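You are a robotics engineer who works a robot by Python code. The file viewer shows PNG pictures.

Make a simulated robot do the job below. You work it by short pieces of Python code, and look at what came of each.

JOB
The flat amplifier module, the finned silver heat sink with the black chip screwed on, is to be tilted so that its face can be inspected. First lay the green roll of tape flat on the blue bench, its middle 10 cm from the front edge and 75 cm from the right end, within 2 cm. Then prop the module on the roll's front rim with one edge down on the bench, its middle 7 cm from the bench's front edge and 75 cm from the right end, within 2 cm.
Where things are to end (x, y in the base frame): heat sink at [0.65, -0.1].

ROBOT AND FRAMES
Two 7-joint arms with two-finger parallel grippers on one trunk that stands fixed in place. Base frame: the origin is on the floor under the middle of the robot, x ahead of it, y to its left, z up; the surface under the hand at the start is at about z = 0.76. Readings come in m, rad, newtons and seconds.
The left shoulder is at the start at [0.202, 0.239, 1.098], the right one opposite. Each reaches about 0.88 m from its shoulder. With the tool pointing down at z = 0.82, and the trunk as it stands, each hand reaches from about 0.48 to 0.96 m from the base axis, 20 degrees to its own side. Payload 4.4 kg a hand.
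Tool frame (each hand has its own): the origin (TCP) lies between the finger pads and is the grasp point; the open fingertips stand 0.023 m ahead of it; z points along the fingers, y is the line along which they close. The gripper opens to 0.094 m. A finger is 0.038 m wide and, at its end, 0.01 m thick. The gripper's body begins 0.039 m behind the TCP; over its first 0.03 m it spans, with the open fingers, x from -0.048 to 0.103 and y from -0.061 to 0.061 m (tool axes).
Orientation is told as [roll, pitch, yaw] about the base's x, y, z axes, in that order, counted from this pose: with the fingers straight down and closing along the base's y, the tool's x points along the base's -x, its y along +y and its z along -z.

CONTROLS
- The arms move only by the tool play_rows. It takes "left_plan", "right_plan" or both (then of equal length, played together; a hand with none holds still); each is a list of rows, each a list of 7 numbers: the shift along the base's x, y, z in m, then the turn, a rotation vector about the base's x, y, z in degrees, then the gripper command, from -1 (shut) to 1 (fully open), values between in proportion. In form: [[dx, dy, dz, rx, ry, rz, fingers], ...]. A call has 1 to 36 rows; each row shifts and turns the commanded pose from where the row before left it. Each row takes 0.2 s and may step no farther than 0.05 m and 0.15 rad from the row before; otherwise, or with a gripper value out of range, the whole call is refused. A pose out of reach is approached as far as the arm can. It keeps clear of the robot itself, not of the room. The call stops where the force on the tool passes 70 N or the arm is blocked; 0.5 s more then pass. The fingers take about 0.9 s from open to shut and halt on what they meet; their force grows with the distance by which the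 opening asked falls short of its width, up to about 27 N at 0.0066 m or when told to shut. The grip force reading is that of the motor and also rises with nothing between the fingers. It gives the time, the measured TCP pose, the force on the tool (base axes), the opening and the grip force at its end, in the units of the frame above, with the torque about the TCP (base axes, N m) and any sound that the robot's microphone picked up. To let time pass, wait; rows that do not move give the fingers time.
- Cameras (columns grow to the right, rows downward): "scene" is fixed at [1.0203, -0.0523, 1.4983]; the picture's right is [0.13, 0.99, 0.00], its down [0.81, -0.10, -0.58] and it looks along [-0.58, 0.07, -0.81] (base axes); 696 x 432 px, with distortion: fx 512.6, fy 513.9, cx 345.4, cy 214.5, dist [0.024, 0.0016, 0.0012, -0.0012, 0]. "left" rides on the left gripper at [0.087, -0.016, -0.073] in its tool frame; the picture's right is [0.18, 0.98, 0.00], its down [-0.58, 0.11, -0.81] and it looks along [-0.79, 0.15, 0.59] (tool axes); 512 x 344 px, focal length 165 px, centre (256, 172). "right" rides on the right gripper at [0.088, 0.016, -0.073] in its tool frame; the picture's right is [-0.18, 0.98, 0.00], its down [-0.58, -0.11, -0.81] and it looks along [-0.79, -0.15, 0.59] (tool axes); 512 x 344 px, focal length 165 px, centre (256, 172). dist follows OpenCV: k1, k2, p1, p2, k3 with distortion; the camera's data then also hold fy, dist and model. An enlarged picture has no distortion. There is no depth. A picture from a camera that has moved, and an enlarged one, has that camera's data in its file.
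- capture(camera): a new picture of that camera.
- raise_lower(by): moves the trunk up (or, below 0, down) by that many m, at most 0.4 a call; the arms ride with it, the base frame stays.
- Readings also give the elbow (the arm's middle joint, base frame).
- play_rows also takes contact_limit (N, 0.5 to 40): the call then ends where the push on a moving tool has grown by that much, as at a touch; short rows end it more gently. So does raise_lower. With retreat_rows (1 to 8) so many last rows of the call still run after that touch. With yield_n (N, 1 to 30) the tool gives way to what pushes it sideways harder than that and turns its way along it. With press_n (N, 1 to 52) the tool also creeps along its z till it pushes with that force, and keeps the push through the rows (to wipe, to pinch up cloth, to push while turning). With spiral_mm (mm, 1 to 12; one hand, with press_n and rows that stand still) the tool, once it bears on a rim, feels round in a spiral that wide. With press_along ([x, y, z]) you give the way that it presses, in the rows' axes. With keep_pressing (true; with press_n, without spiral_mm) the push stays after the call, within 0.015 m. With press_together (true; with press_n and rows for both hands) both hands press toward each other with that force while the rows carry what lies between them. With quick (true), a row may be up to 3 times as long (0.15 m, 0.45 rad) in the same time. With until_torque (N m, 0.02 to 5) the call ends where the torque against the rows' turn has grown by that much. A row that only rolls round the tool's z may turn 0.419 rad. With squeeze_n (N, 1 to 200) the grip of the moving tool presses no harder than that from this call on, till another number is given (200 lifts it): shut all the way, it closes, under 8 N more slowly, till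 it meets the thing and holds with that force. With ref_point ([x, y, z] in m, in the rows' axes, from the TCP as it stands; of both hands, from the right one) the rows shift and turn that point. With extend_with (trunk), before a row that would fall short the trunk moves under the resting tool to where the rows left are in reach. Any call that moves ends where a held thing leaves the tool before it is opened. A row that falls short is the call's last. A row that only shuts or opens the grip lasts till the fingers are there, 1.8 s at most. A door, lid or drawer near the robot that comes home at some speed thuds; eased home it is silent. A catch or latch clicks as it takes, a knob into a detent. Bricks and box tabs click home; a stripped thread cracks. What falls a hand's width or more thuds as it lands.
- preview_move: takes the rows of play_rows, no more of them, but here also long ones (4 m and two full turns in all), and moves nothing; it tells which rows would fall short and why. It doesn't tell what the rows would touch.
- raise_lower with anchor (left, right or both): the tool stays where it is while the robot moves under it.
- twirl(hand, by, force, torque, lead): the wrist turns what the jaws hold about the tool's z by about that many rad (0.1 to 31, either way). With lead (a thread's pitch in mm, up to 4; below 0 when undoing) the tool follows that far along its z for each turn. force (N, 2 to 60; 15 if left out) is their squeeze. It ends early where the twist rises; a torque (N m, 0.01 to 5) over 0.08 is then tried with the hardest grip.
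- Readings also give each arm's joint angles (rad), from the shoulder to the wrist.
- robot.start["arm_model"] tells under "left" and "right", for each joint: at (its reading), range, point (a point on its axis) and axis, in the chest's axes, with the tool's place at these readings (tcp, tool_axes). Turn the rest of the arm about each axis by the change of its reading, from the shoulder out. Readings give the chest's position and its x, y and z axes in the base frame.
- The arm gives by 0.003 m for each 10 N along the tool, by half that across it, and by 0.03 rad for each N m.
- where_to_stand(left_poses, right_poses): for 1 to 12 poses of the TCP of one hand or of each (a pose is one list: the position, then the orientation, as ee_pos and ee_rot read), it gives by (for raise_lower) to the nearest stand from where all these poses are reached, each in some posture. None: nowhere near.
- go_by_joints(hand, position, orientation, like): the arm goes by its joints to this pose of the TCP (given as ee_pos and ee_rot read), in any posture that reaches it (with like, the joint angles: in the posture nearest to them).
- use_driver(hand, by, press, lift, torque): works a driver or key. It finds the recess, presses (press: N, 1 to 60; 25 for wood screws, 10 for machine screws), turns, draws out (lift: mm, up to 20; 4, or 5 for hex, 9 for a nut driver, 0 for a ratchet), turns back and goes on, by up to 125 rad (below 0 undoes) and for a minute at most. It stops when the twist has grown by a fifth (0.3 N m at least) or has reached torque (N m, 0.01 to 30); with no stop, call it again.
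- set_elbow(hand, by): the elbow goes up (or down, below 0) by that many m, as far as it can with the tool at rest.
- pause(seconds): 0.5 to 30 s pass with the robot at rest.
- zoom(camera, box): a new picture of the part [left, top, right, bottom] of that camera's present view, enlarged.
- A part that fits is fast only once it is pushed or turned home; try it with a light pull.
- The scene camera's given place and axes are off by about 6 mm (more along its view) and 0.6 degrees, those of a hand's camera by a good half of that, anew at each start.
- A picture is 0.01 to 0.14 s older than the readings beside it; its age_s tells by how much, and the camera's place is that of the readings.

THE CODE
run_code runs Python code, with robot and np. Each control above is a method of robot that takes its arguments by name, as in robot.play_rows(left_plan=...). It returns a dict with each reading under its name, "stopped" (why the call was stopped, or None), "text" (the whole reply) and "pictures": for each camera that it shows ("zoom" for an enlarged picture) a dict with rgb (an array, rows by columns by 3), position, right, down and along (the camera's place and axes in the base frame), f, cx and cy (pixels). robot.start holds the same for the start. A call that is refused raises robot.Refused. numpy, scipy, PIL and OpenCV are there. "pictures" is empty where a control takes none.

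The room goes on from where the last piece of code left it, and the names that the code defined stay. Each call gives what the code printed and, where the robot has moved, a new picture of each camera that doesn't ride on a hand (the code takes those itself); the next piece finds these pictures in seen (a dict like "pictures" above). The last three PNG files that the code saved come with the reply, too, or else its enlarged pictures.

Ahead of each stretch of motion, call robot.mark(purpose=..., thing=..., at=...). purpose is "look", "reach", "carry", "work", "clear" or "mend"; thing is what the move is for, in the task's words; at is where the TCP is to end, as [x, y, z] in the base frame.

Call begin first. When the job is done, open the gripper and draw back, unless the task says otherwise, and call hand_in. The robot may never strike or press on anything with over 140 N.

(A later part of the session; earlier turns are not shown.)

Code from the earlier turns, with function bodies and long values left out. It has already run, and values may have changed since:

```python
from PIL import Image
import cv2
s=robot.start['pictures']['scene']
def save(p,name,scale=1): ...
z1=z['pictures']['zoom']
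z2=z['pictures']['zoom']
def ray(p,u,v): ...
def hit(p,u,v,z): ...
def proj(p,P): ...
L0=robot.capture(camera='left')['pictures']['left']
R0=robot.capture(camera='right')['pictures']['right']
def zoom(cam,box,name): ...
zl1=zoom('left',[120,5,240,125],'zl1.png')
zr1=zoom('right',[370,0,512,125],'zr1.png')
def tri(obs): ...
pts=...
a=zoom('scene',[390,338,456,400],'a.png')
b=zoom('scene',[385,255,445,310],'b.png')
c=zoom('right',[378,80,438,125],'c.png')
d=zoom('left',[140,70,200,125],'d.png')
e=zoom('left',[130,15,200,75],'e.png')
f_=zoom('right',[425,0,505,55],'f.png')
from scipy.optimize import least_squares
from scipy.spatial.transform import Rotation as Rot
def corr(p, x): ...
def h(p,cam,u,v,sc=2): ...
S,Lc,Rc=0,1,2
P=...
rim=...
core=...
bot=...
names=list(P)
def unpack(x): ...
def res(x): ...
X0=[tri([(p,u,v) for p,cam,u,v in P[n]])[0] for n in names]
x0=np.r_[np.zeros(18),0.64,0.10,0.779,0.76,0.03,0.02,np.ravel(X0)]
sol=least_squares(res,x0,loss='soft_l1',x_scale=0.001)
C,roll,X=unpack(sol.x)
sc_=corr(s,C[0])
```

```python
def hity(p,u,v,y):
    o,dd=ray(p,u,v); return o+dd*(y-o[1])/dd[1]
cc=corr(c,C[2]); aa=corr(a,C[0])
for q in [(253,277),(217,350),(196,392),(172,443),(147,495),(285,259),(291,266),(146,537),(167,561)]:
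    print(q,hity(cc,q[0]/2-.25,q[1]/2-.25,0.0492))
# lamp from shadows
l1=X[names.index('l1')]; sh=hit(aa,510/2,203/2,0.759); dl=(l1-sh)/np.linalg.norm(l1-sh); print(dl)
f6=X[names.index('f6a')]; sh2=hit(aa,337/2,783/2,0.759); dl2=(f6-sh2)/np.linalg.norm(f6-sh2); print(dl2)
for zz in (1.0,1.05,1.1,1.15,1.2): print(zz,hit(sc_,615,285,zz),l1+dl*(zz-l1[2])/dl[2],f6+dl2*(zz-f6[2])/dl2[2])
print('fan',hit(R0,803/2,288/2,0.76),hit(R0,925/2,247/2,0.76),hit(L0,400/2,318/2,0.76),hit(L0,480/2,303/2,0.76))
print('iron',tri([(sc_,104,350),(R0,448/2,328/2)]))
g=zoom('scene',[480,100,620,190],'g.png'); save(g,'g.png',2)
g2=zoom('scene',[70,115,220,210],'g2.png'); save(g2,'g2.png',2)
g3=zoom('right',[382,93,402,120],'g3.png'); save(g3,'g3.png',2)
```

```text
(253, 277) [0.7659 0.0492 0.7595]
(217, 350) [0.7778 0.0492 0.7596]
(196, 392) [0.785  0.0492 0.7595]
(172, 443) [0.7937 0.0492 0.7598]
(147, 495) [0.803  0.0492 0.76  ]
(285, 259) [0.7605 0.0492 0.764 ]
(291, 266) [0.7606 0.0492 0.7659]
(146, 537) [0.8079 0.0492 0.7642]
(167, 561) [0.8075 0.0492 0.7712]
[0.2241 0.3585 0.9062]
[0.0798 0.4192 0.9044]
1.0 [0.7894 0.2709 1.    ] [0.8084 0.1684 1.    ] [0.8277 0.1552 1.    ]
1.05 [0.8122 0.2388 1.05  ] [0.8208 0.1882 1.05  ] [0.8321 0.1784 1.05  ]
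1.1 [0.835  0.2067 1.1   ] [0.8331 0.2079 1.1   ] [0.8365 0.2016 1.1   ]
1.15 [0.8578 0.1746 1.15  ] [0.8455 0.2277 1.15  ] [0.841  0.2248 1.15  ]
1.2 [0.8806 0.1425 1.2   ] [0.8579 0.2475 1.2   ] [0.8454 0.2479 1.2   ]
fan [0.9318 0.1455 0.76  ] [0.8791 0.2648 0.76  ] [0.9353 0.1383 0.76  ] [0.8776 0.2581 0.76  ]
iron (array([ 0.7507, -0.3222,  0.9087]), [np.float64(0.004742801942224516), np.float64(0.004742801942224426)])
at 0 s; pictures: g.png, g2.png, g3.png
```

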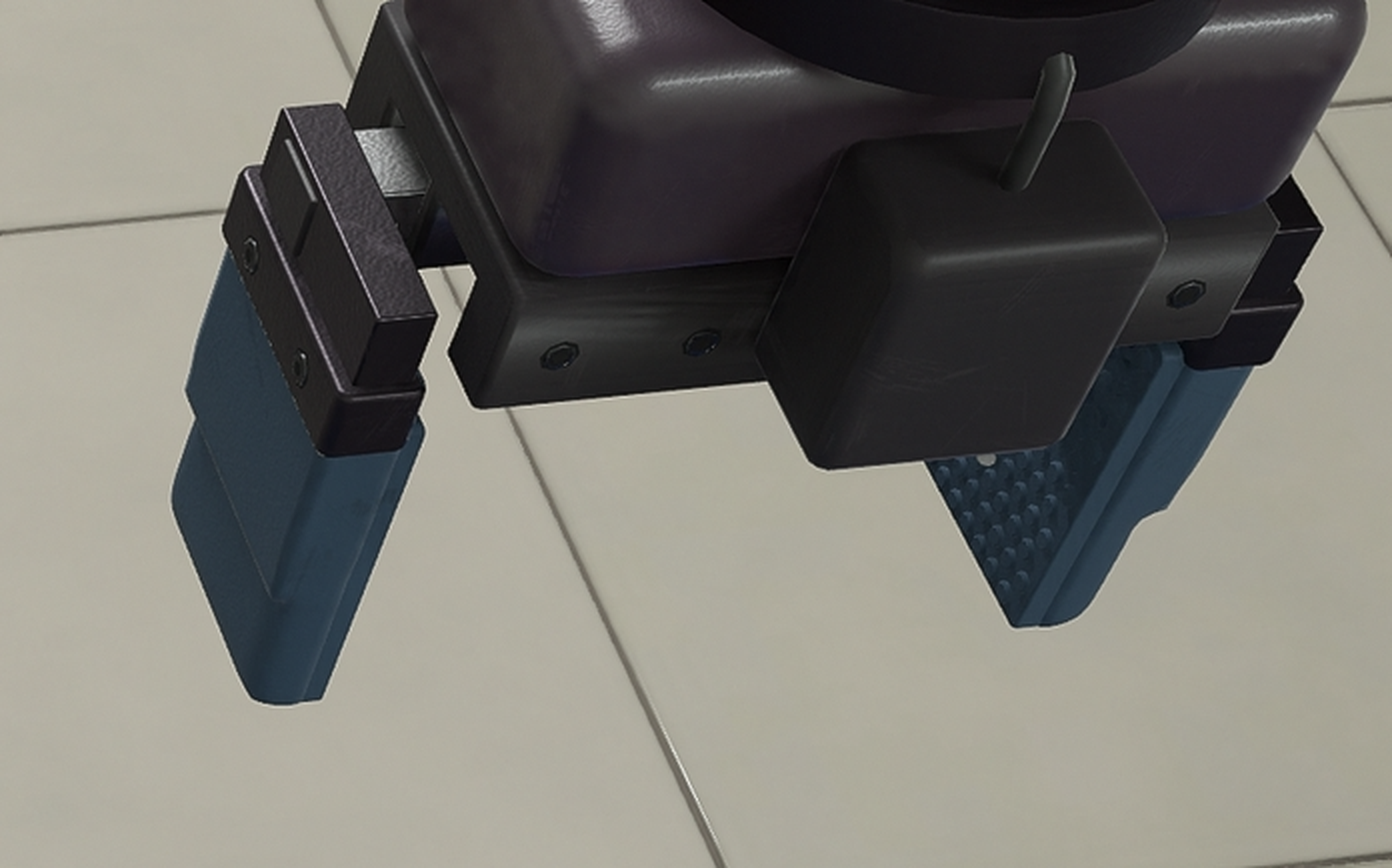

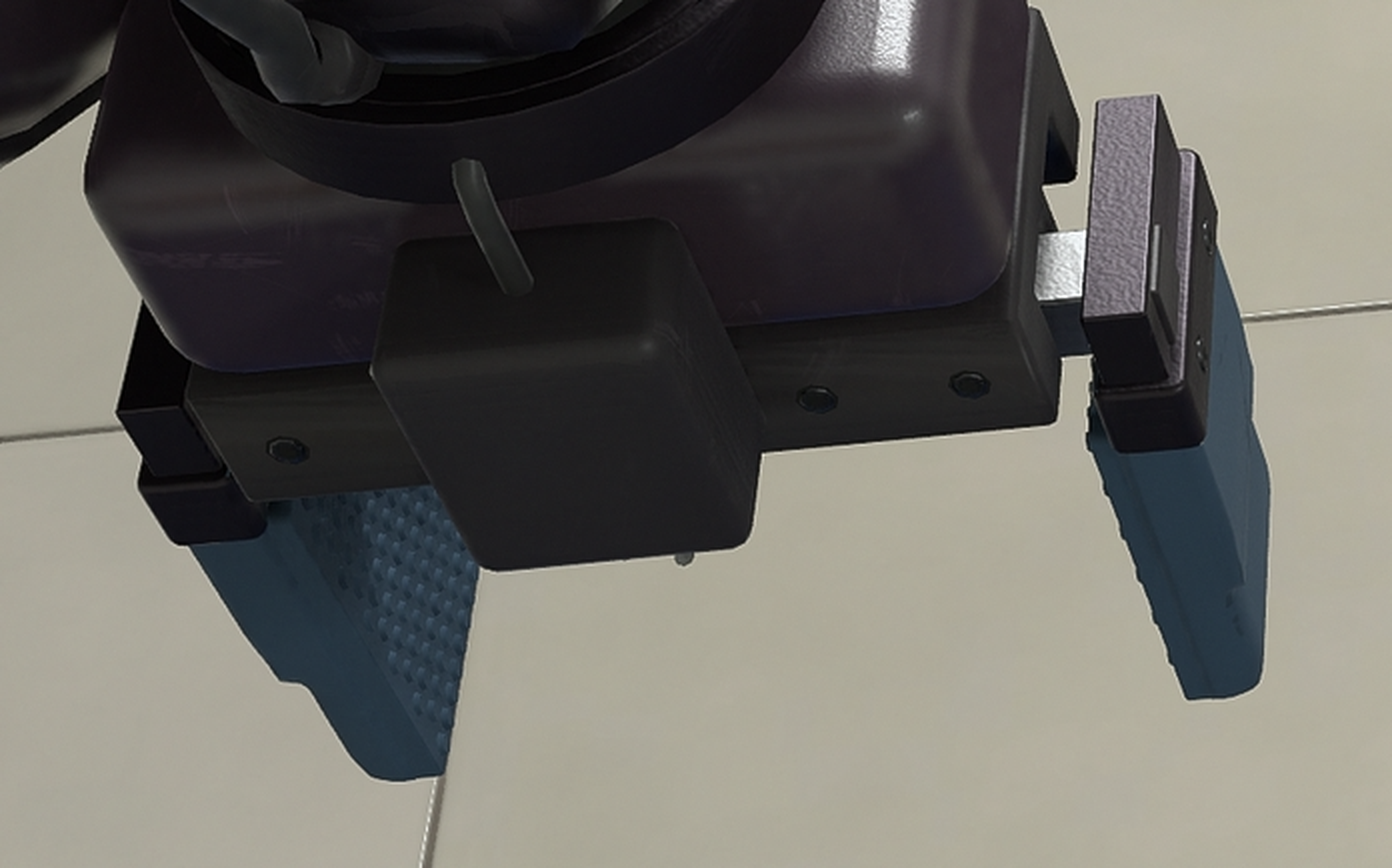

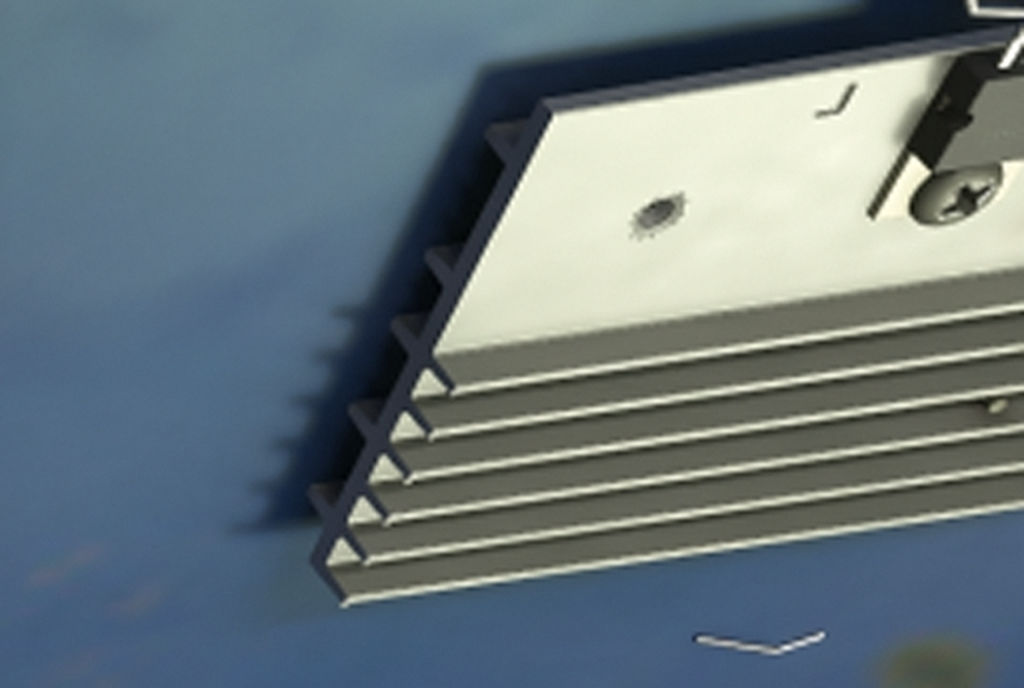

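```python
from scipy.interpolate import PchipInterpolator
from scipy.spatial.transform import Slerp
def RR(roll=0,pitch=0,yaw=0): return Rot.from_euler('xyz',[roll,pitch,yaw],degrees=True)
st=robot.start
def cur(): return np.array(st['right_ee_pos']),Rot.from_euler('xyz',st['right_ee_rot'])
def G(w): return float(np.clip(w/0.094*2-1,-1,1))
def bez(cp,t):
    cp=[np.array(q,float) for q in cp]
    while len(cp)>1: cp=[(1-t)*cp[i]+t*cp[i+1] for i in range(len(cp)-1)]
    return cp[0]
def ease(t,k=0.2):
    t=min(max(t,0),1); v=1/(1-k)
    return v*t*t/(2*k) if t<k else (1-v*(1-t)**2/(2*k) if t>1-k else v*(t-k/2))
def path(p0,R0_,cps,R1,n,g0,g1=None,rw=(0,1),rotf=None):
    rows=[];pp,Rp=p0,R0_; rv=(R1*R0_.inv()).as_rotvec()
    for i in range(1,n+1):
        t=i/n; p=bez([p0]+cps,ease(t)); tr=ease((t-rw[0])/(rw[1]-rw[0]),0.12)
        R=rotf(tr) if rotf else Rot.from_rotvec(rv*tr)*R0_
        g=g0 if g1 is None else g0+(g1-g0)*t
        rows.append([*map(float,p-pp),*map(float,(R*Rp.inv()).as_rotvec(degrees=True)),float(g)]); pp,Rp=p,R
    A=np.array(rows); print('max step',np.linalg.norm(A[:,:3],axis=1).max().round(4),np.radians(np.linalg.norm(A[:,3:6],axis=1).max()).round(3))
    return rows
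def show(r):
    print({k:r[k] for k in r if k.startswith('right') or k in('stopped','time')}); 
    print([l for l in r['text'].split('\n') if not l.startswith(('left_','right_','chest','trunk','time'))])
def play(rows,**k):
    global st
    st=robot.play_rows(right_plan=rows,**k); show(st); return st
p0,R0_=cur()
wp=[([0.6425,0.0996,0.83],RR(yaw=90)),([0.6425,0.0996,0.786],RR(yaw=90)),([0.686,-0.1,0.786],RR(yaw=90)),([0.784,0.0837,0.83],RR(yaw=179.9)),([0.784,0.0837,0.784],RR(yaw=179.9)),([0.70,0,0.85],RR(yaw=90)),([0.632,-0.1,0.79],RR(pitch=-30))]
rows=[];pp,Rp=p0,R0_
for p,R in wp:
    rows.append([*map(float,np.array(p)-pp),*map(float,(R*Rp.inv()).as_rotvec(degrees=True)),1.0]); pp,Rp=np.array(p),R
print(robot.preview_move(right_plan=rows)['text'])
print(RR(pitch=-30).apply([0,0,-1]))
print('pot top',tri([(sc_,233,366),(corr(R0,C[2]),579/2,231/2)]))
```

```text
every row is in reach
[ 0.5    0.    -0.866]
pot top (array([ 0.7475, -0.1834,  0.792 ]), [np.float64(0.0012318251677369185), np.float64(0.0012318251677369359)])
at 0 s; pictures: scene
```

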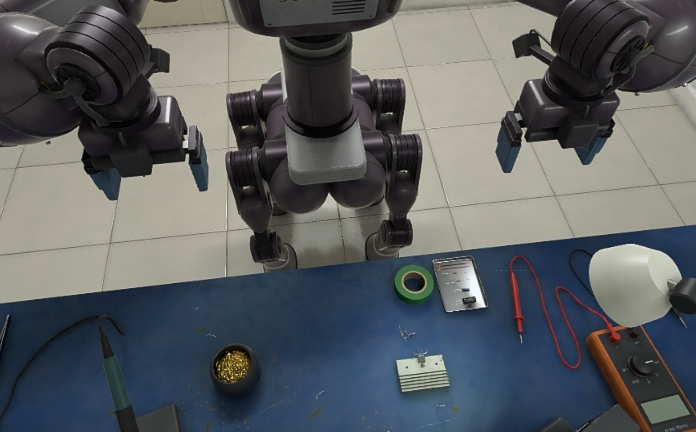

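```python
p0,R0_=cur()
tgt=[0.6425,0.0996,0.825]
rows=path(p0,R0_,[[0.61,-0.10,0.94],[0.6425,0.0996,0.88],tgt],RR(yaw=90),14,1.0,G(0.088))
print(robot.preview_move(right_plan=rows)['text'])
robot.mark(purpose='reach',thing='green roll of tape',at=[0.6425,0.0996,0.786])
play(rows)
H1=robot.capture(camera='right')['pictures']['right']; save(H1,'h1.png',2)
def overlay(p,pts,name,sc=2):
    im=cv2.resize(p['rgb'].astype(np.uint8),None,fx=sc,fy=sc,interpolation=cv2.INTER_CUBIC)
    for q in pts:
        u,v=(proj(p,q)+0.5)*sc-0.5; cv2.circle(im,(int(round(u)),int(round(v))),2,(255,0,0),-1)
    Image.fromarray(im).save(name)
def circ(x,y,z,r,n=36): return [[x+r*np.cos(t),y+r*np.sin(t),z] for t in np.linspace(0,2*np.pi,n,endpoint=False)]
h1z=robot.zoom(camera='right',box=[150,20,370,170])['pictures']['zoom']
overlay(corr(h1z,C[2]),circ(*roll[:3],roll[4])+circ(*roll[:3],roll[5])+circ(*roll[:2],roll[3],roll[4]),'h1z.png')
```

```text
max step 0.0468 0.127
every row is in reach
{'stopped': None, 'time': 3.5, 'right_ee_pos': [0.6423, 0.1009, 0.825], 'right_ee_rot': [0.001, 0.002, 1.574], 'right_contact_force': [-0.8, -0.1, 0.0], 'right_ft_torque': [-0.02, 0.02, 0.0], 'right_finger_gap': 0.0878, 'right_grip_force': 0.2, 'right_joint angles': [1.772, 0.45, -1.265, 1.52, 1.3, -1.545, -0.134], 'right_elbow': [0.5627, -0.2378, 1.004], "right joints allow a turn about the tool's z of": [3.316, -2.793]}
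["right joints allow a turn about the tool's z of: [3.316, -2.793]"]
at 4 s; pictures: scene, h1.png, h1z.png
```

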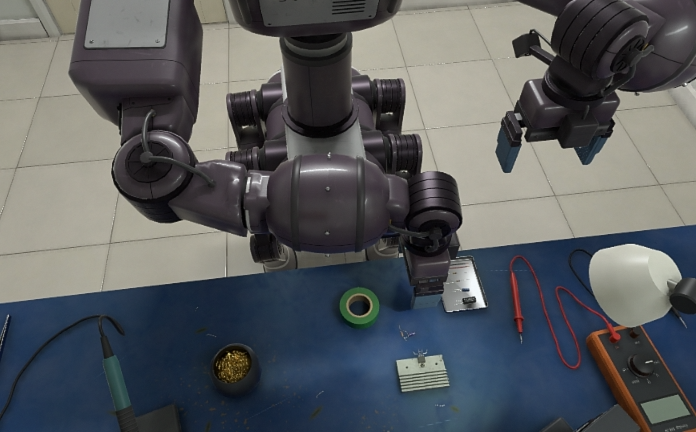

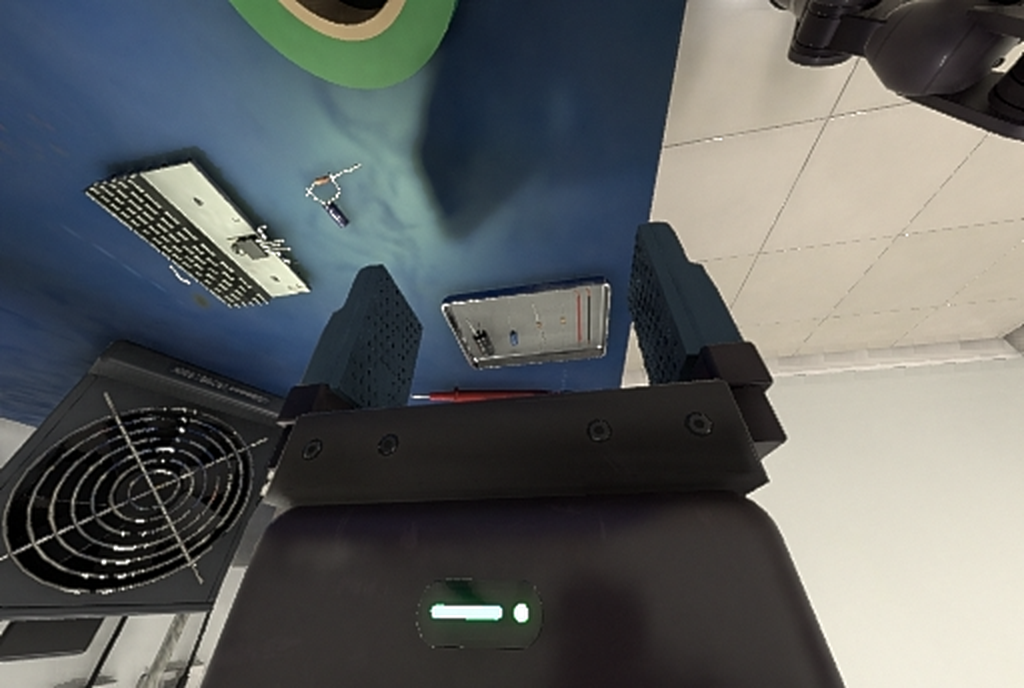

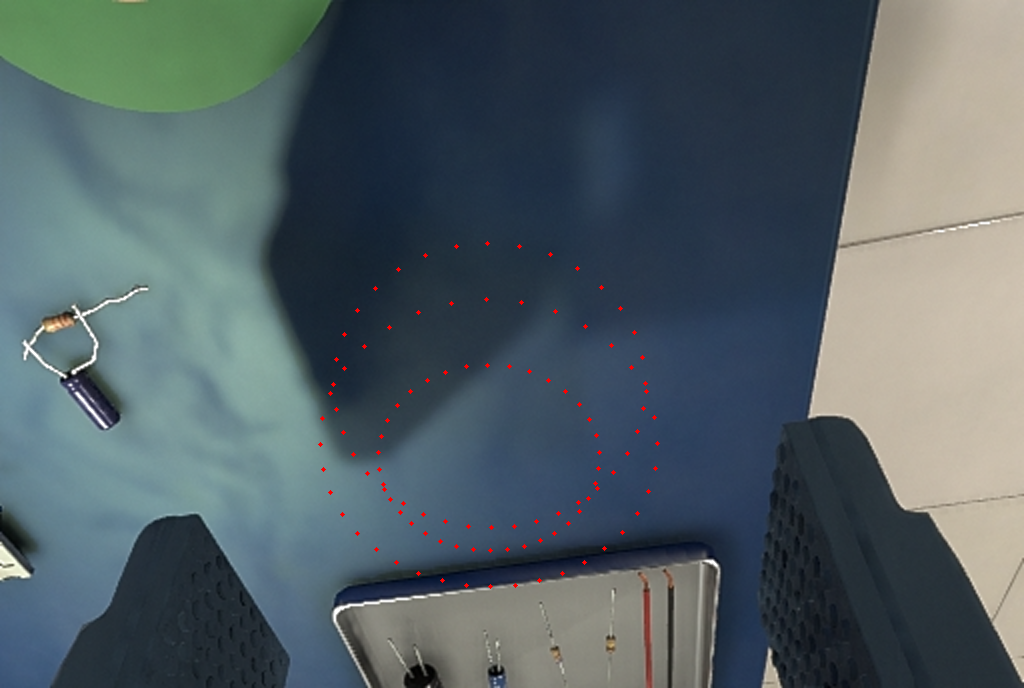

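```python
print(st['text'])
b2=zoom('scene',[325,280,395,335],'b2.png')
def fit_roll(p,zt=0.7782):
    im=cv2.GaussianBlur(p['rgb'].astype(np.float32),(0,0),0.8); r,g,bb=im[...,0],im[...,1],im[...,2]
    m=((r>g*1.02)&(r>bb*1.15)&(r>105)).astype(np.uint8)
    cs,_=cv2.findContours(m,cv2.RETR_EXTERNAL,cv2.CHAIN_APPROX_NONE); cn=max(cs,key=cv2.contourArea)[:,0]
    W=np.array([hit(p,u,v,zt)[:2] for u,v in cn[::3]])
    s_=least_squares(lambda x:np.hypot(*(W-x[:2]).T)-x[2],[*W.mean(0),0.02],loss='soft_l1',f_scale=0.0003)
    return s_.x,np.std(s_.fun)
print(fit_roll(corr(b,C[0]))); rx,sd=fit_roll(corr(b2,C[0])); print(rx,sd)
import time; time.sleep(1)
b3=zoom('scene',[325,280,395,335],'b2.png'); print(fit_roll(corr(b3,C[0])))
pts_=circ(*rx[:2],roll[2],roll[4])+circ(*rx[:2],roll[2],roll[5])
overlay(corr(b3,C[0]),pts_,'b2.png')
overlay(corr(H1,C[2]),pts_+list(X),'h1.png')
a2=robot.zoom(camera='scene',box=[390,338,456,400])['pictures']['zoom']; overlay(corr(a2,C[0]),list(X),'a2.png')
```

```text
time: 3.5
left_ee_pos: [0.6001, 0.254, 1.0273]
left_ee_rot: [0.0, 0.0, -0.001]
left_contact_force: [0.1, 0.3, 0.7]
left_ft_torque: [-0.03, -0.02, 0.0]
left_finger_gap: 0.0942
left_grip_force: 0.1
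left_joint angles: [1.403, 1.279, -0.48, 2.117, 1.648, -1.951, 1.133]
left_elbow: [0.4342, 0.5308, 1.061]
right_ee_pos: [0.6423, 0.1009, 0.825]
right_ee_rot: [0.001, 0.002, 1.574]
right_contact_force: [-0.8, -0.1, 0.0]
right_ft_torque: [-0.02, 0.02, 0.0]
right_finger_gap: 0.0878
right_grip_force: 0.2
right_joint angles: [1.772, 0.45, -1.265, 1.52, 1.3, -1.545, -0.134]
right_elbow: [0.5627, -0.2378, 1.004]
right joints allow a turn about the tool's z of: [3.316, -2.793]
trunk travel left (down, up): [-0.111, 0.277]
chest position: [0.1575, -0.0003, 1.1028]
chest axes: [[0.873, -0.0001, -0.4878], [0.0, 1.0, -0.0001], [0.4878, 0.0001, 0.873]]
(array([0.6426, 0.0996, 0.02  ]), np.float64(5.676974940739146e-05))
[0.6717 0.007  0.02  ] 5.9322240503162855e-05
(array([0.6717, 0.007 , 0.02  ]), np.float64(5.8619861121875394e-05))
at 4 s; pictures: b2.png, h1.png, a2.png
```

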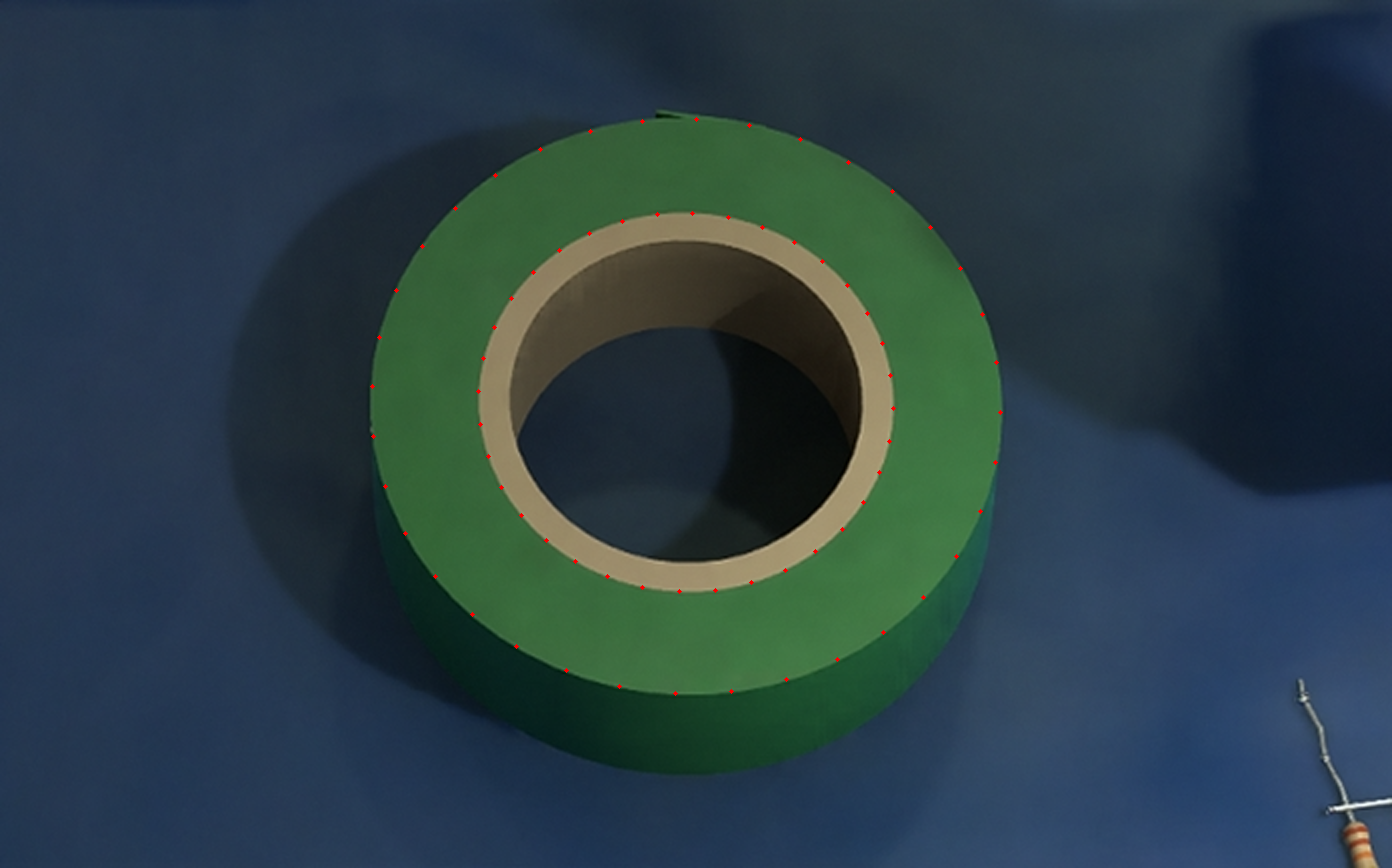

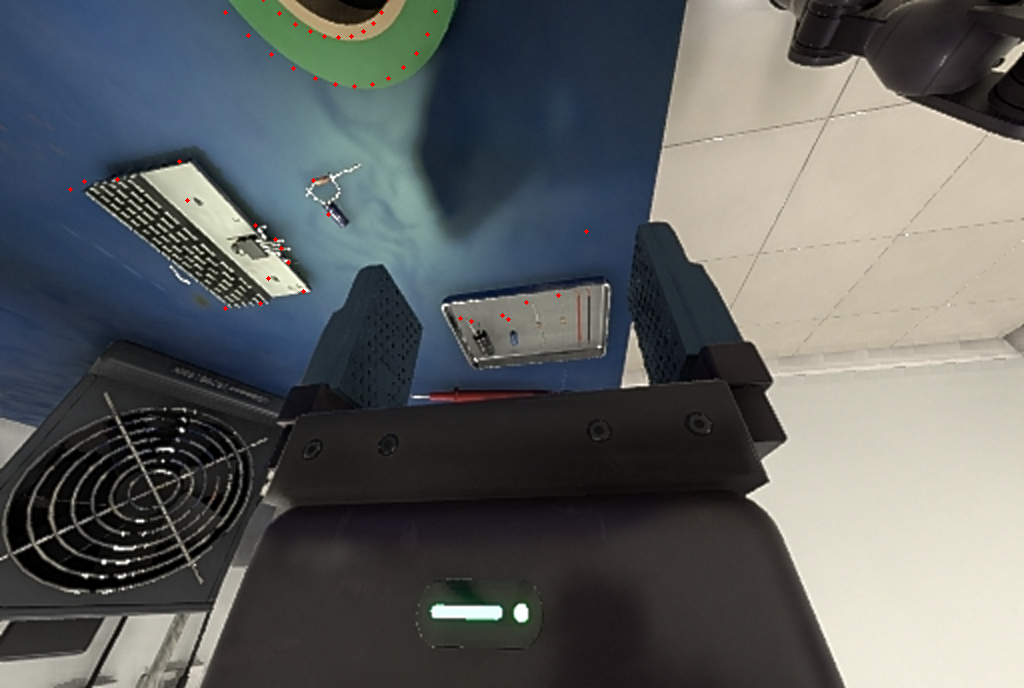

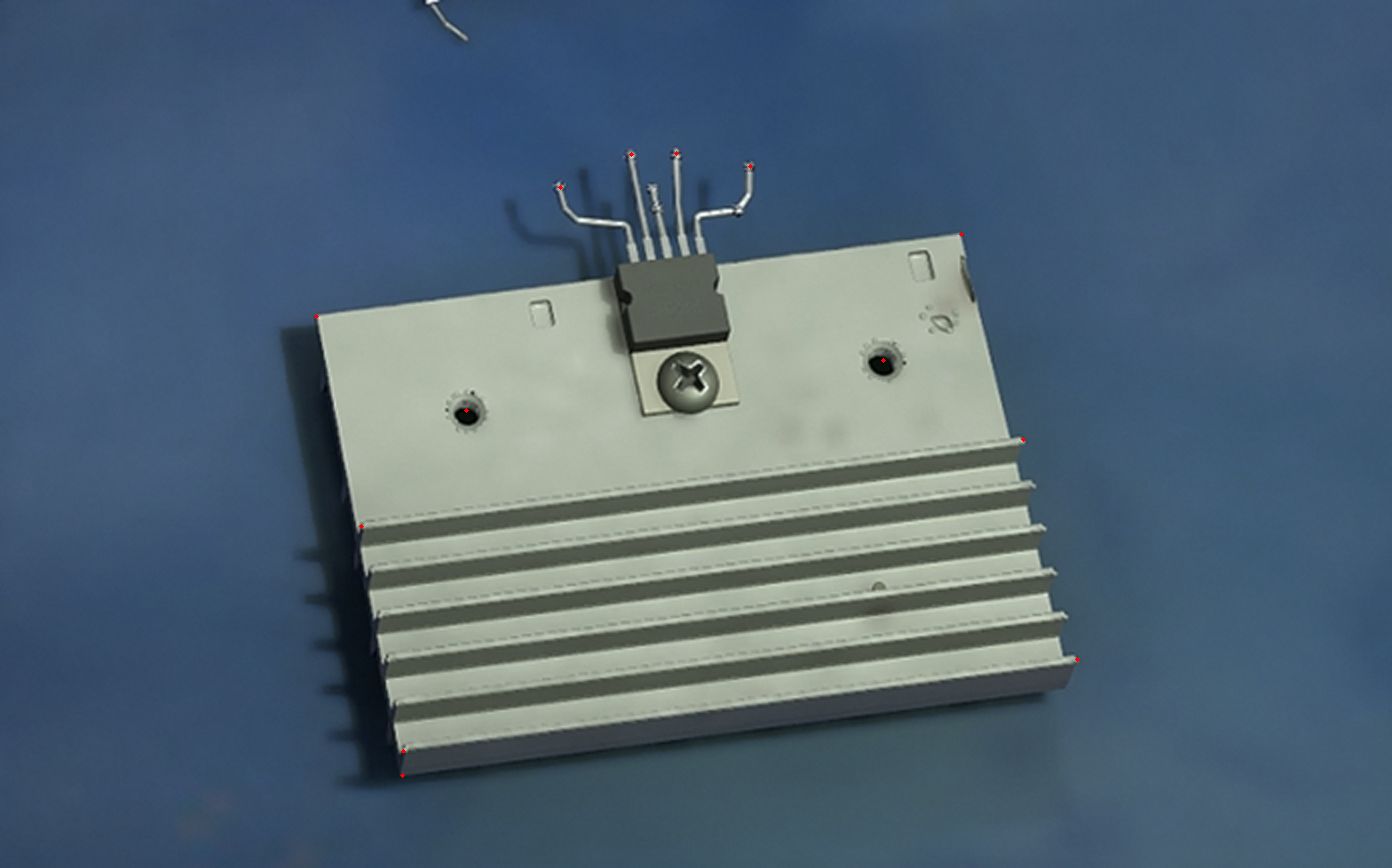

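```python
k1=zoom('right',[35,65,190,165],'k1.png'); save(k1,'k1.png',2)
k2=zoom('right',[210,125,320,195],'k2.png'); save(k2,'k2.png',2)
k3=zoom('right',[130,95,400,260],'k3.png'); save(k3,'k3.png',2)
st1=st
```

```text
at 4 s; pictures: k1.png, k2.png, k3.png
```

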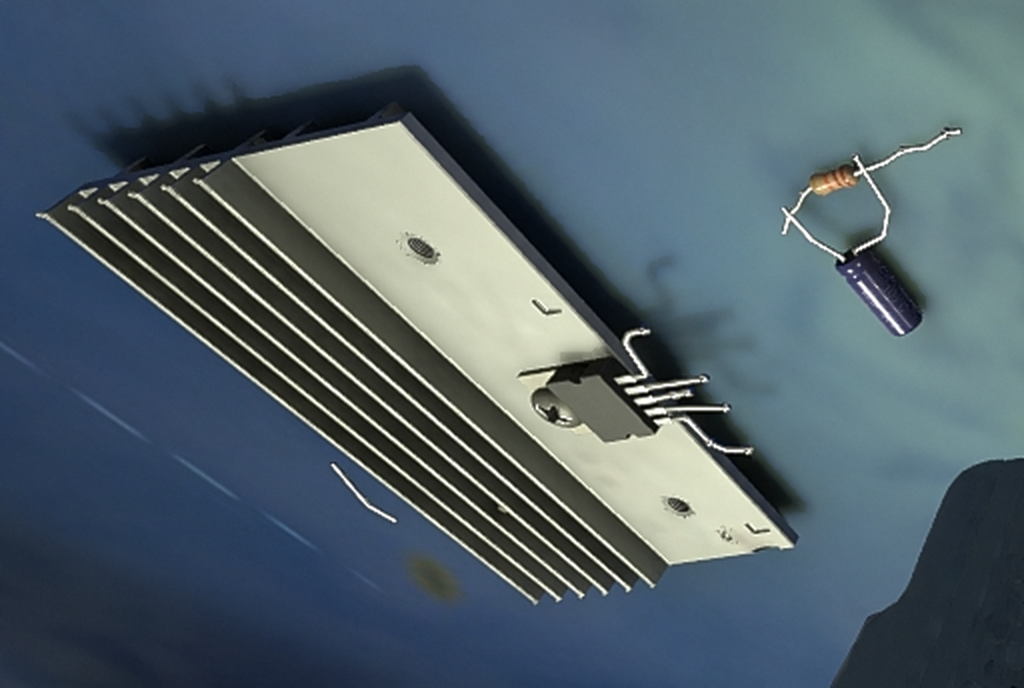

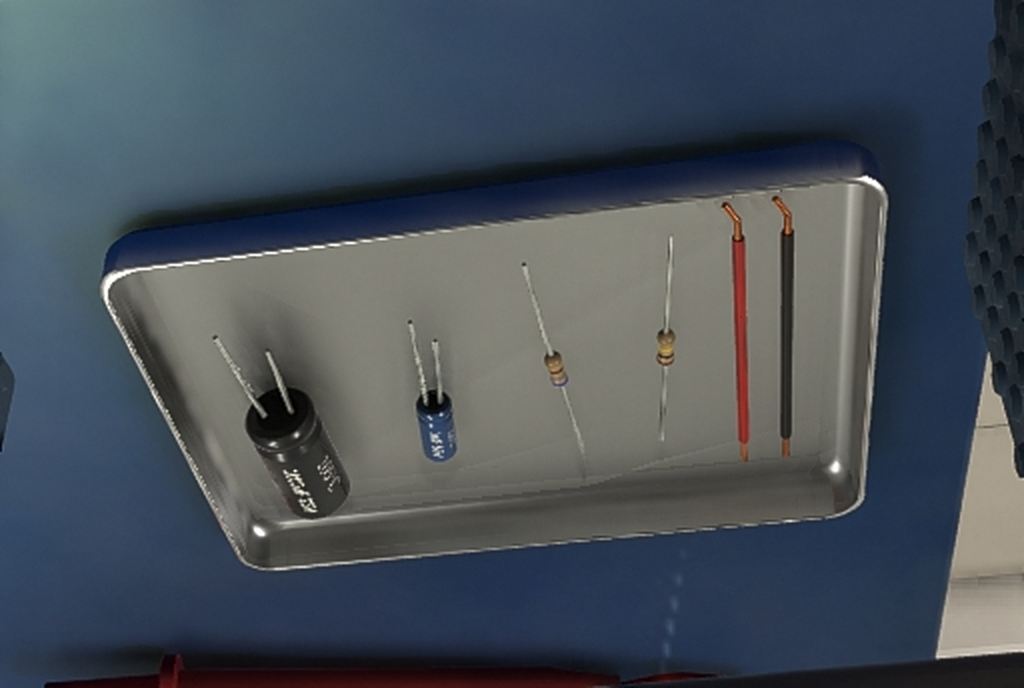

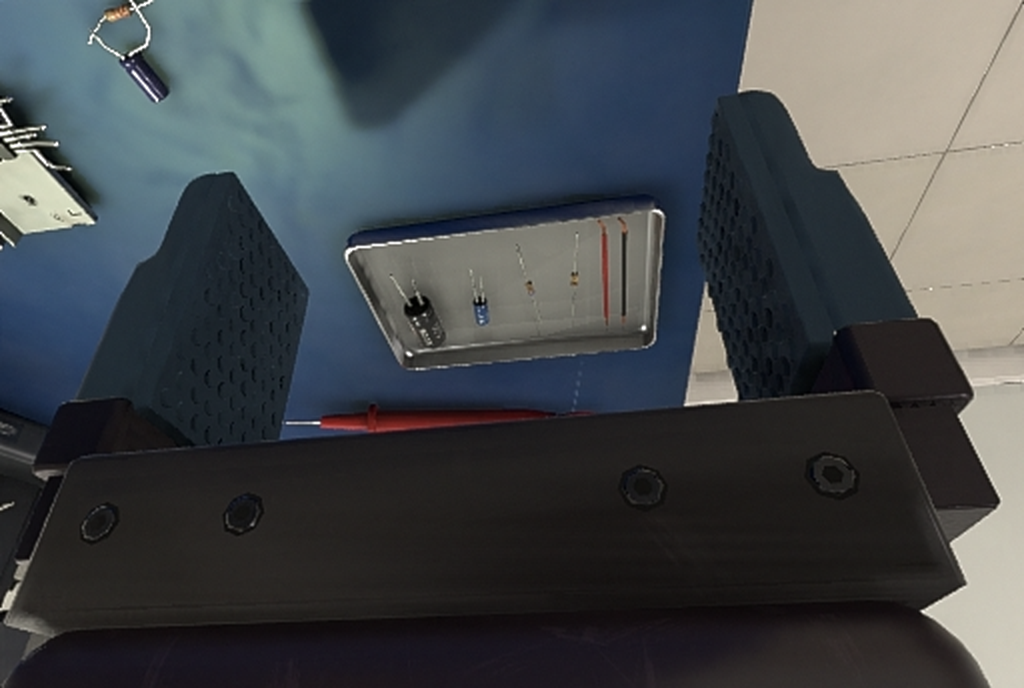

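```python
add={'c1':(k1,402,120),'c2':(k1,793,547),'h1':(k1,420,248),'h2':(k1,678,506),'f1a':(k1,196,181),'f1b':(k1,654,587),'f6a':(k1,38,215),'f6b':(k1,536,603),
'l1':(k1,647,331),'l2':(k1,706,378),'l4':(k1,728,408),'l5':(k1,750,452),'cap':(k1,880,293),'res':(k1,835,180),
'w1':(k2,671,236),'w2':(k2,524,264),'w3':(k2,435,341),'w4':(k2,410,322),'w5':(k2,268,351),'w6':(k2,215,338)}
for n,(p,u,v) in add.items(): P[n].append(h(p,Rc,u,v))
T0=np.diag([-1.,1,-1])
def toolframe(r): return np.array(r['right_ee_pos']),Rot.from_euler('xyz',r['right_ee_rot']).as_matrix()@T0
sol=least_squares(res,sol.x,loss='soft_l1',x_scale=0.001,max_nfev=60)
C,roll,X=unpack(sol.x); print(sol.cost); print(C[:,:3],np.degrees(C[:,3:])); print('roll',roll)
for n,Xp in zip(names,X): print(n,Xp,[np.round(proj(corr(p,C[cam]),Xp)-[u,v],1).tolist() for p,cam,u,v in P[n]])
tp,TM=toolframe(st1)
for cam in (k3,corr(k3,C[2])):
  for q in [(233,172),(309,292),(719,97),(698,240)]:
    o,dd=ray(cam,q[0]/2-.25,q[1]/2-.25); o=TM.T@(o-tp); dd=TM.T@dd; print(q,o+dd*(0.023-o[2])/dd[2])
print(fit_roll(corr(b3,C[0]),roll[2]))
for q in [(360,88),(440,42),(270,45),(350,40)]: 
    w=hit(corr(H1,C[2]),q[0]/2-.25,q[1]/2-.25,roll[2]); print(w,np.hypot(*(w[:2]-fit_roll(corr(b3,C[0]),roll[2])[0][:2])))
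for q in [(686,5),(650,215),(622,380)]: print('edge',hit(corr(H1,C[2]),q[0]/2-.25,q[1]/2-.25,roll[3]))
```

```text
22.234909942997028
[[-0.0028 -0.0049 -0.0062]
 [-0.0011 -0.0006 -0.0008]
 [-0.0003 -0.001  -0.0019]] [[ 0.5678 -0.3621  0.1605]
 [ 0.0516 -0.0259  0.0467]
 [ 0.0838  0.0673 -0.2125]]
roll [0.6398 0.0988 0.7789 0.7597 0.0308 0.0203]
c1 [0.7578 0.0485 0.7662] [[-0.4, -0.2], [0.4, -0.3], [0.1, -0.0], [-0.9, 0.6]]
c2 [0.7579 0.1173 0.7664] [[0.0, 0.0], [-0.2, 0.3], [0.8, -0.1]]
h1 [0.7698 0.062  0.7664] [[-0.1, 0.2], [-0.2, 0.2], [-0.0, -0.4], [0.3, 0.2]]
h2 [0.7701 0.1061 0.7663] [[-0.1, 0.2], [0.0, 0.0], [0.3, 0.0]]
f1a [0.782  0.0483 0.7715] [[0.1, -0.3], [0.2, 0.9], [0.4, -0.0], [-0.0, -0.7]]
f1b [0.7818 0.1173 0.7715] [[-0.0, 0.1], [-0.0, -0.2], [-0.0, 0.1]]
f6a [0.8048 0.0483 0.7715] [[0.8, -0.3], [-0.6, 0.1], [-0.2, 0.7], [0.2, -0.6]]
f6b [0.8044 0.1174 0.7715] [[0.0, -0.1], [-0.3, -0.0], [0.1, 0.3]]
bb [0.8052 0.0486 0.7646] [[-0.3, 0.2], [0.4, -0.1]]
l1 [0.7484 0.0761 0.7691] [[0.5, -0.2], [-0.0, -0.3], [0.1, -0.3], [-1.0, -0.2]]
l2 [0.7459 0.0842 0.769 ] [[-0.2, 0.2], [0.1, 0.1], [-0.2, -0.0], [0.3, 0.2]]
l4 [0.7464 0.089  0.7691] [[0.2, 0.1], [0.2, -0.0], [-0.2, -0.1], [-0.1, -0.2]]
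l5 [0.7488 0.0965 0.7691] [[0.3, 0.1], [0.2, -0.5], [-0.4, 0.2], [-0.3, -0.4]]
cap [0.7191 0.0803 0.7624] [[-1.8, -0.0], [0.3, 0.2], [-0.7, 0.1], [0.4, 0.5]]
res [0.7165 0.0659 0.7608] [[-0.5, -0.1], [0.3, -0.2], [-0.8, 0.1], [-0.1, 0.5]]
w1 [0.6218 0.1508 0.7616] [[0.2, -0.2], [-0.1, 0.4], [0.1, -0.5]]
w2 [0.6405 0.1528 0.7615] [[-0.1, 0.1], [-0.0, 0.1], [0.2, -0.2], [-0.3, -0.1]]
w3 [0.6537 0.1633 0.7634] [[0.1, -0.1], [-0.1, -0.1], [-0.2, 0.0], [0.1, 0.1]]
w4 [0.6563 0.1591 0.7633] [[0.0, -0.0], [-0.0, 0.0], [-0.0, -0.1], [-0.1, -0.0]]
w5 [0.675  0.1586 0.7659] [[1.4, -0.6], [-0.4, -0.3], [-1.0, -0.1], [-0.1, 0.2]]
w6 [0.6811 0.1549 0.7658] [[-0.8, 0.4], [0.3, 0.2], [0.5, 0.1], [0.1, -0.0]]
tab [0.608  0.0981 0.7787] [[0.1, 0.1], [-0.1, -0.0]]
(233, 172) [ 0.0184 -0.0446  0.023 ]
(309, 292) [-0.0184 -0.0448  0.023 ]
(719, 97) [0.0181 0.0444 0.023 ]
(698, 240) [-0.0172  0.0441  0.023 ]
(233, 172) [ 0.0203 -0.0447  0.023 ]
(309, 292) [-0.0165 -0.0447  0.023 ]
(719, 97) [0.0204 0.0446 0.023 ]
(698, 240) [-0.0148  0.0444  0.023 ]
(array([0.669 , 0.0062, 0.02  ]), np.float64(5.97284275089708e-05))
[0.6765 0.0359 0.7789] 0.030640900798003325
[0.65   0.0304 0.7789] 0.030858266590058393
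[0.6952 0.0228 0.7789] 0.031024586149973683
[0.6734 0.0258 0.7789] 0.020085340329150842
edge [0.5805 0.0387 0.7597]
edge [0.5808 0.1069 0.7597]
edge [0.5811 0.2568 0.7597]
at 4 s; pictures: none, as the robot has not moved
```

```python
p0,R0_=cur()
g=[0.669,0.0062,0.787]
robot.mark(purpose='reach',thing='green roll of tape',at=g)
rows=path(p0,R0_,[[0.669,0.02,0.83],[0.669,0.0062,0.825],g],RR(yaw=90),7,G(0.088))
print(p0+np.cumsum(np.array(rows)[:,:3],0))
play(rows)
H2=robot.capture(camera='right')['pictures']['right']
overlay(corr(H2,C[2]),circ(0.669,0.0062,roll[2],roll[4])+circ(0.669,0.0062,roll[2],roll[5]),'h2.png')
```

```text
max step 0.033 0.001
[[0.6471 0.0862 0.8258]
 [0.6569 0.0547 0.8266]
 [0.6635 0.0315 0.8245]
 [0.6672 0.0169 0.8187]
 [0.6687 0.0091 0.8084]
 [0.669  0.0064 0.7939]
 [0.669  0.0062 0.787 ]]
{'stopped': None, 'time': 5.3, 'right_ee_pos': [0.6695, 0.0045, 0.7875], 'right_ee_rot': [0.003, 0.0, 1.574], 'right_contact_force': [-0.5, 0.0, 0.1], 'right_ft_torque': [0.01, -0.03, -0.01], 'right_finger_gap': 0.0878, 'right_grip_force': 0.1, 'right_joint angles': [1.676, 0.651, -1.274, 1.606, 1.276, -1.475, -0.257], 'right_elbow': [0.5593, -0.3206, 0.9942], "right joints allow a turn about the tool's z of": [3.665, -2.793]}
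["right joints allow a turn about the tool's z of: [3.665, -2.793]"]
at 5 s; pictures: scene, h2.png
```

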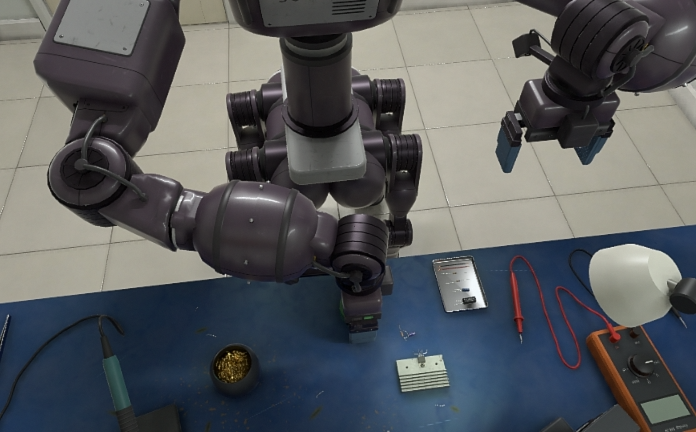

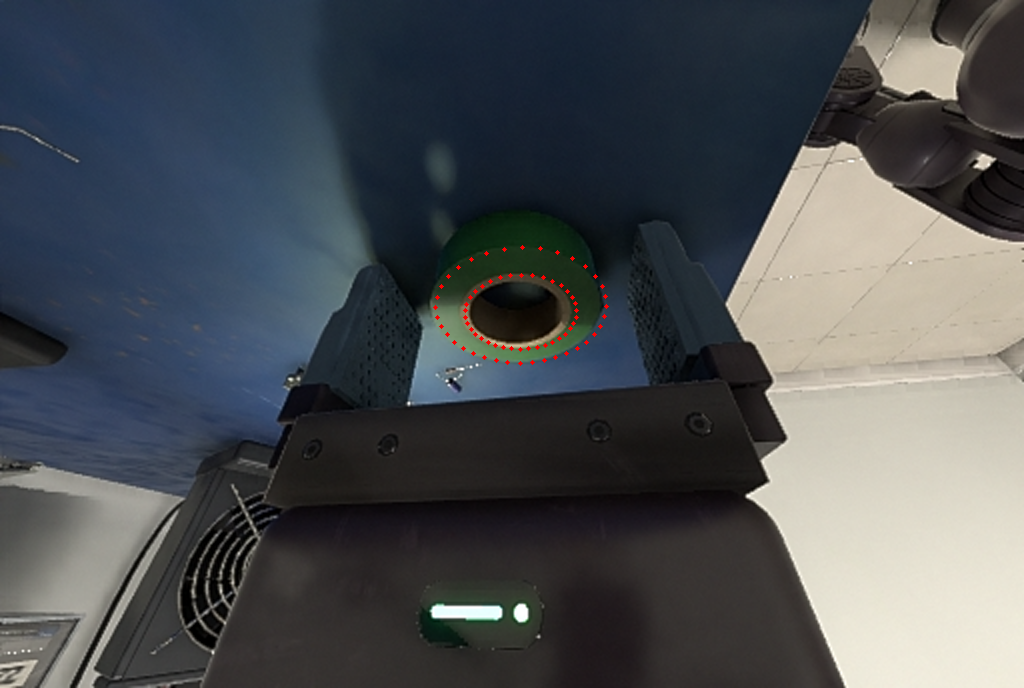

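```python
play([[0,0,0,0,0,0,-1]],squeeze_n=12)
if 0.055<st['right_finger_gap']<0.066:
    p0,R0_=cur()
    robot.mark(purpose='carry',thing='green roll of tape',at=[0.685,-0.101,0.7875])
    rows=path(p0,R0_,[[p0[0],p0[1],0.825],[0.685,-0.101,0.83],[0.685,-0.101,0.792]],RR(yaw=90),8,-1)
    play(rows)
    p0,R0_=cur()
    dz=(0.7865-p0[2])/3
    play([[(0.685-p0[0]),(-0.1015-p0[1]),dz,0,0,0,-1],[0,0,dz,0,0,0,-1],[0,0,dz,0,0,0,-1]],contact_limit=3)
H3=robot.capture(camera='right')['pictures']['right']
overlay(corr(H3,C[2]),circ(0.685,-0.1,roll[2],roll[4])+circ(0.685,-0.1,roll[2],roll[5]),'h3.png')
```

```text
{'stopped': None, 'time': 7.5, 'right_ee_pos': [0.6701, 0.0039, 0.7864], 'right_ee_rot': [0.003, 0.002, 1.572], 'right_contact_force': [-0.3, -0.8, 0.5], 'right_mean force': [-0.01, 0.14, 0.07], 'right_ft_torque': [0.0, 0.04, -0.01], 'right_finger_gap': 0.0612, 'right_grip_force': 10.2, 'right_joint angles': [1.674, 0.653, -1.272, 1.604, 1.276, -1.477, -0.255], 'right_elbow': [0.5543, -0.3217, 0.9919], "right joints allow a turn about the tool's z of": [3.665, -2.793]}
["right joints allow a turn about the tool's z of: [3.665, -2.793]"]
max step 0.0244 0.001
{'stopped': None, 'time': 9.5, 'right_ee_pos': [0.6843, -0.0991, 0.7924], 'right_ee_rot': [-0.003, -0.003, 1.571], 'right_contact_force': [0.9, 0.4, 0.5], 'right_ft_torque': [0.0, 0.01, 0.01], 'right_finger_gap': 0.0612, 'right_grip_force': 10.2, 'right_joint angles': [1.613, 0.887, -1.243, 1.71, 1.307, -1.436, -0.384], 'right_elbow': [0.5288, -0.4064, 1.0079], "right joints allow a turn about the tool's z of": [3.665, -2.618]}
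["right joints allow a turn about the tool's z of: [3.665, -2.618]"]
{'stopped': None, 'time': 10.5, 'right_ee_pos': [0.6845, -0.102, 0.788], 'right_ee_rot': [-0.003, -0.001, 1.571], 'right_contact_force': [-0.6, -0.9, 1.3], 'right_ft_torque': [-0.01, 0.06, 0.01], 'right_finger_gap': 0.0612, 'right_grip_force': 10.1, 'right_joint angles': [1.606, 0.887, -1.244, 1.707, 1.302, -1.429, -0.387], 'right_elbow': [0.5288, -0.4057, 1.005], "right joints allow a turn about the tool's z of": [3.665, -2.618]}
["right joints allow a turn about the tool's z of: [3.665, -2.618]"]
at 10 s; pictures: scene, h3.png
```

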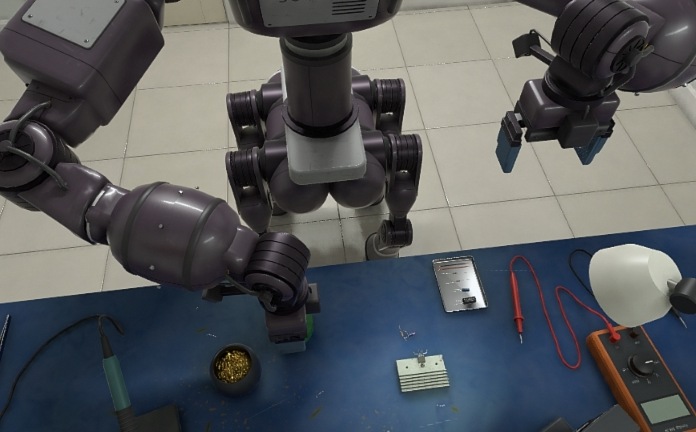

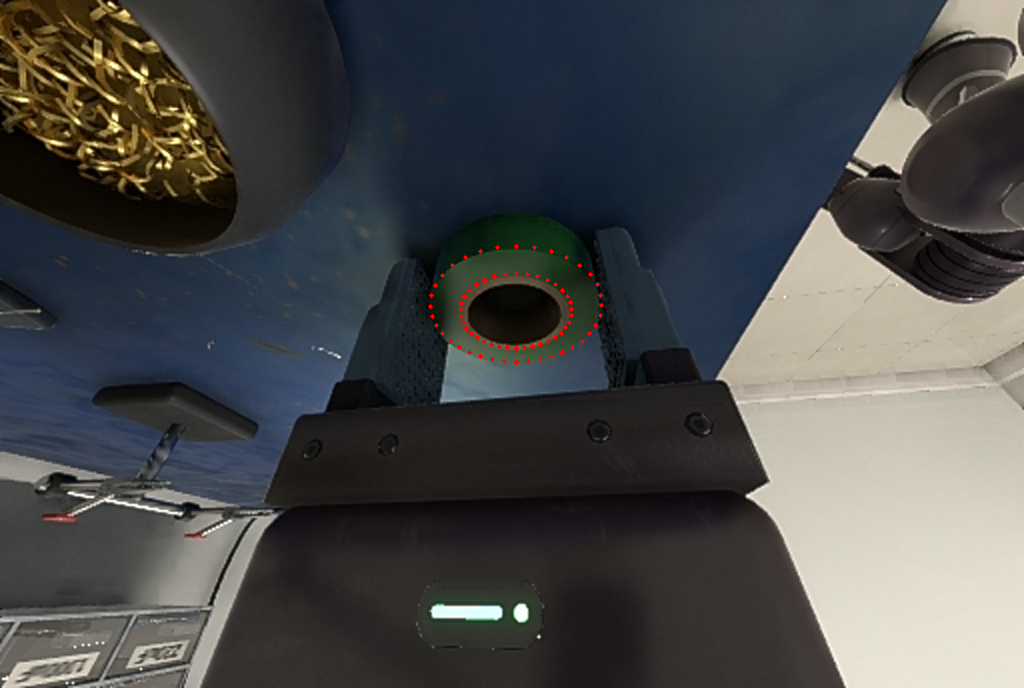

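```python
robot.mark(purpose='clear',thing='green roll of tape',at=[0.685,-0.10,0.82])
play([[0,0,-0.001,0,0,0,-1],[0,0,0,0,0,0,1.0]])
p0,R0_=cur()
hv=[0.7795,0.0829,0.815]
rows=path(p0,R0_,[[p0[0],p0[1],0.87],[p0[0],p0[1],0.85],[0.7795,0.0829,0.86],hv],RR(yaw=179.9),17,1.0,rw=(0.17,1))
print(p0+np.cumsum(np.array(rows)[:,:3],0)[:7])
print(robot.preview_move(right_plan=rows)['text'])
if st['right_finger_gap']>0.085:
    robot.mark(purpose='reach',thing='amplifier module',at=[0.7795,0.0829,0.785])
    play(rows)
st4=st
H4=robot.capture(camera='right')['pictures']['right']
overlay(corr(H4,C[2]),list(X),'h4.png')
b4=robot.zoom(camera='scene',box=[255,295,325,350])['pictures']['zoom']
rx,sd=fit_roll(corr(b4,C[0]),roll[2]); print(rx,sd)
overlay(corr(b4,C[0]),circ(*rx[:2],roll[2],roll[4])+circ(*rx[:2],roll[2],roll[5]),'b4.png')
m4=robot.zoom(camera='right',box=[190,85,330,175])['pictures']['zoom']; overlay(corr(m4,C[2]),list(X),'m4.png')
```

```text
{'stopped': None, 'time': 11.5, 'right_ee_pos': [0.684, -0.1025, 0.7856], 'right_ee_rot': [-0.003, -0.001, 1.573], 'right_contact_force': [1.2, -0.3, 0.4], 'right_ft_torque': [-0.02, -0.01, 0.01], 'right_finger_gap': 0.0938, 'right_grip_force': 0.1, 'right_joint angles': [1.604, 0.887, -1.246, 1.707, 1.3, -1.429, -0.387], 'right_elbow': [0.5288, -0.4057, 1.005], "right joints allow a turn about the tool's z of": [3.665, -2.618]}
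["right joints allow a turn about the tool's z of: [3.665, -2.618]"]
max step 0.0272 0.126
[[ 0.684  -0.1025  0.7892]
 [ 0.684  -0.1024  0.7991]
 [ 0.6843 -0.1019  0.813 ]
 [ 0.6856 -0.0994  0.8272]
 [ 0.6885 -0.0938  0.8376]
 [ 0.6932 -0.0846  0.8445]
 [ 0.7    -0.0714  0.8488]]
every row is in reach
{'stopped': None, 'time': 15.4, 'right_ee_pos': [0.7804, 0.0839, 0.8156], 'right_ee_rot': [-0.002, -0.008, 3.131], 'right_contact_force': [0.4, -0.5, 0.1], 'right_ft_torque': [0.01, 0.01, 0.02], 'right_finger_gap': 0.0938, 'right_grip_force': 0.0, 'right_joint angles': [1.873, 0.344, -1.304, 0.941, 1.414, -1.442, -2.133], 'right_elbow': [0.5695, -0.1897, 1.0273], "right joints allow a turn about the tool's z of": [5.236, -0.873]}
["right joints allow a turn about the tool's z of: [5.236, -0.873]"]
[ 0.6843 -0.099   0.02  ] 5.2461477330264776e-05
at 15 s; pictures: scene, h4.png, b4.png, m4.png
```

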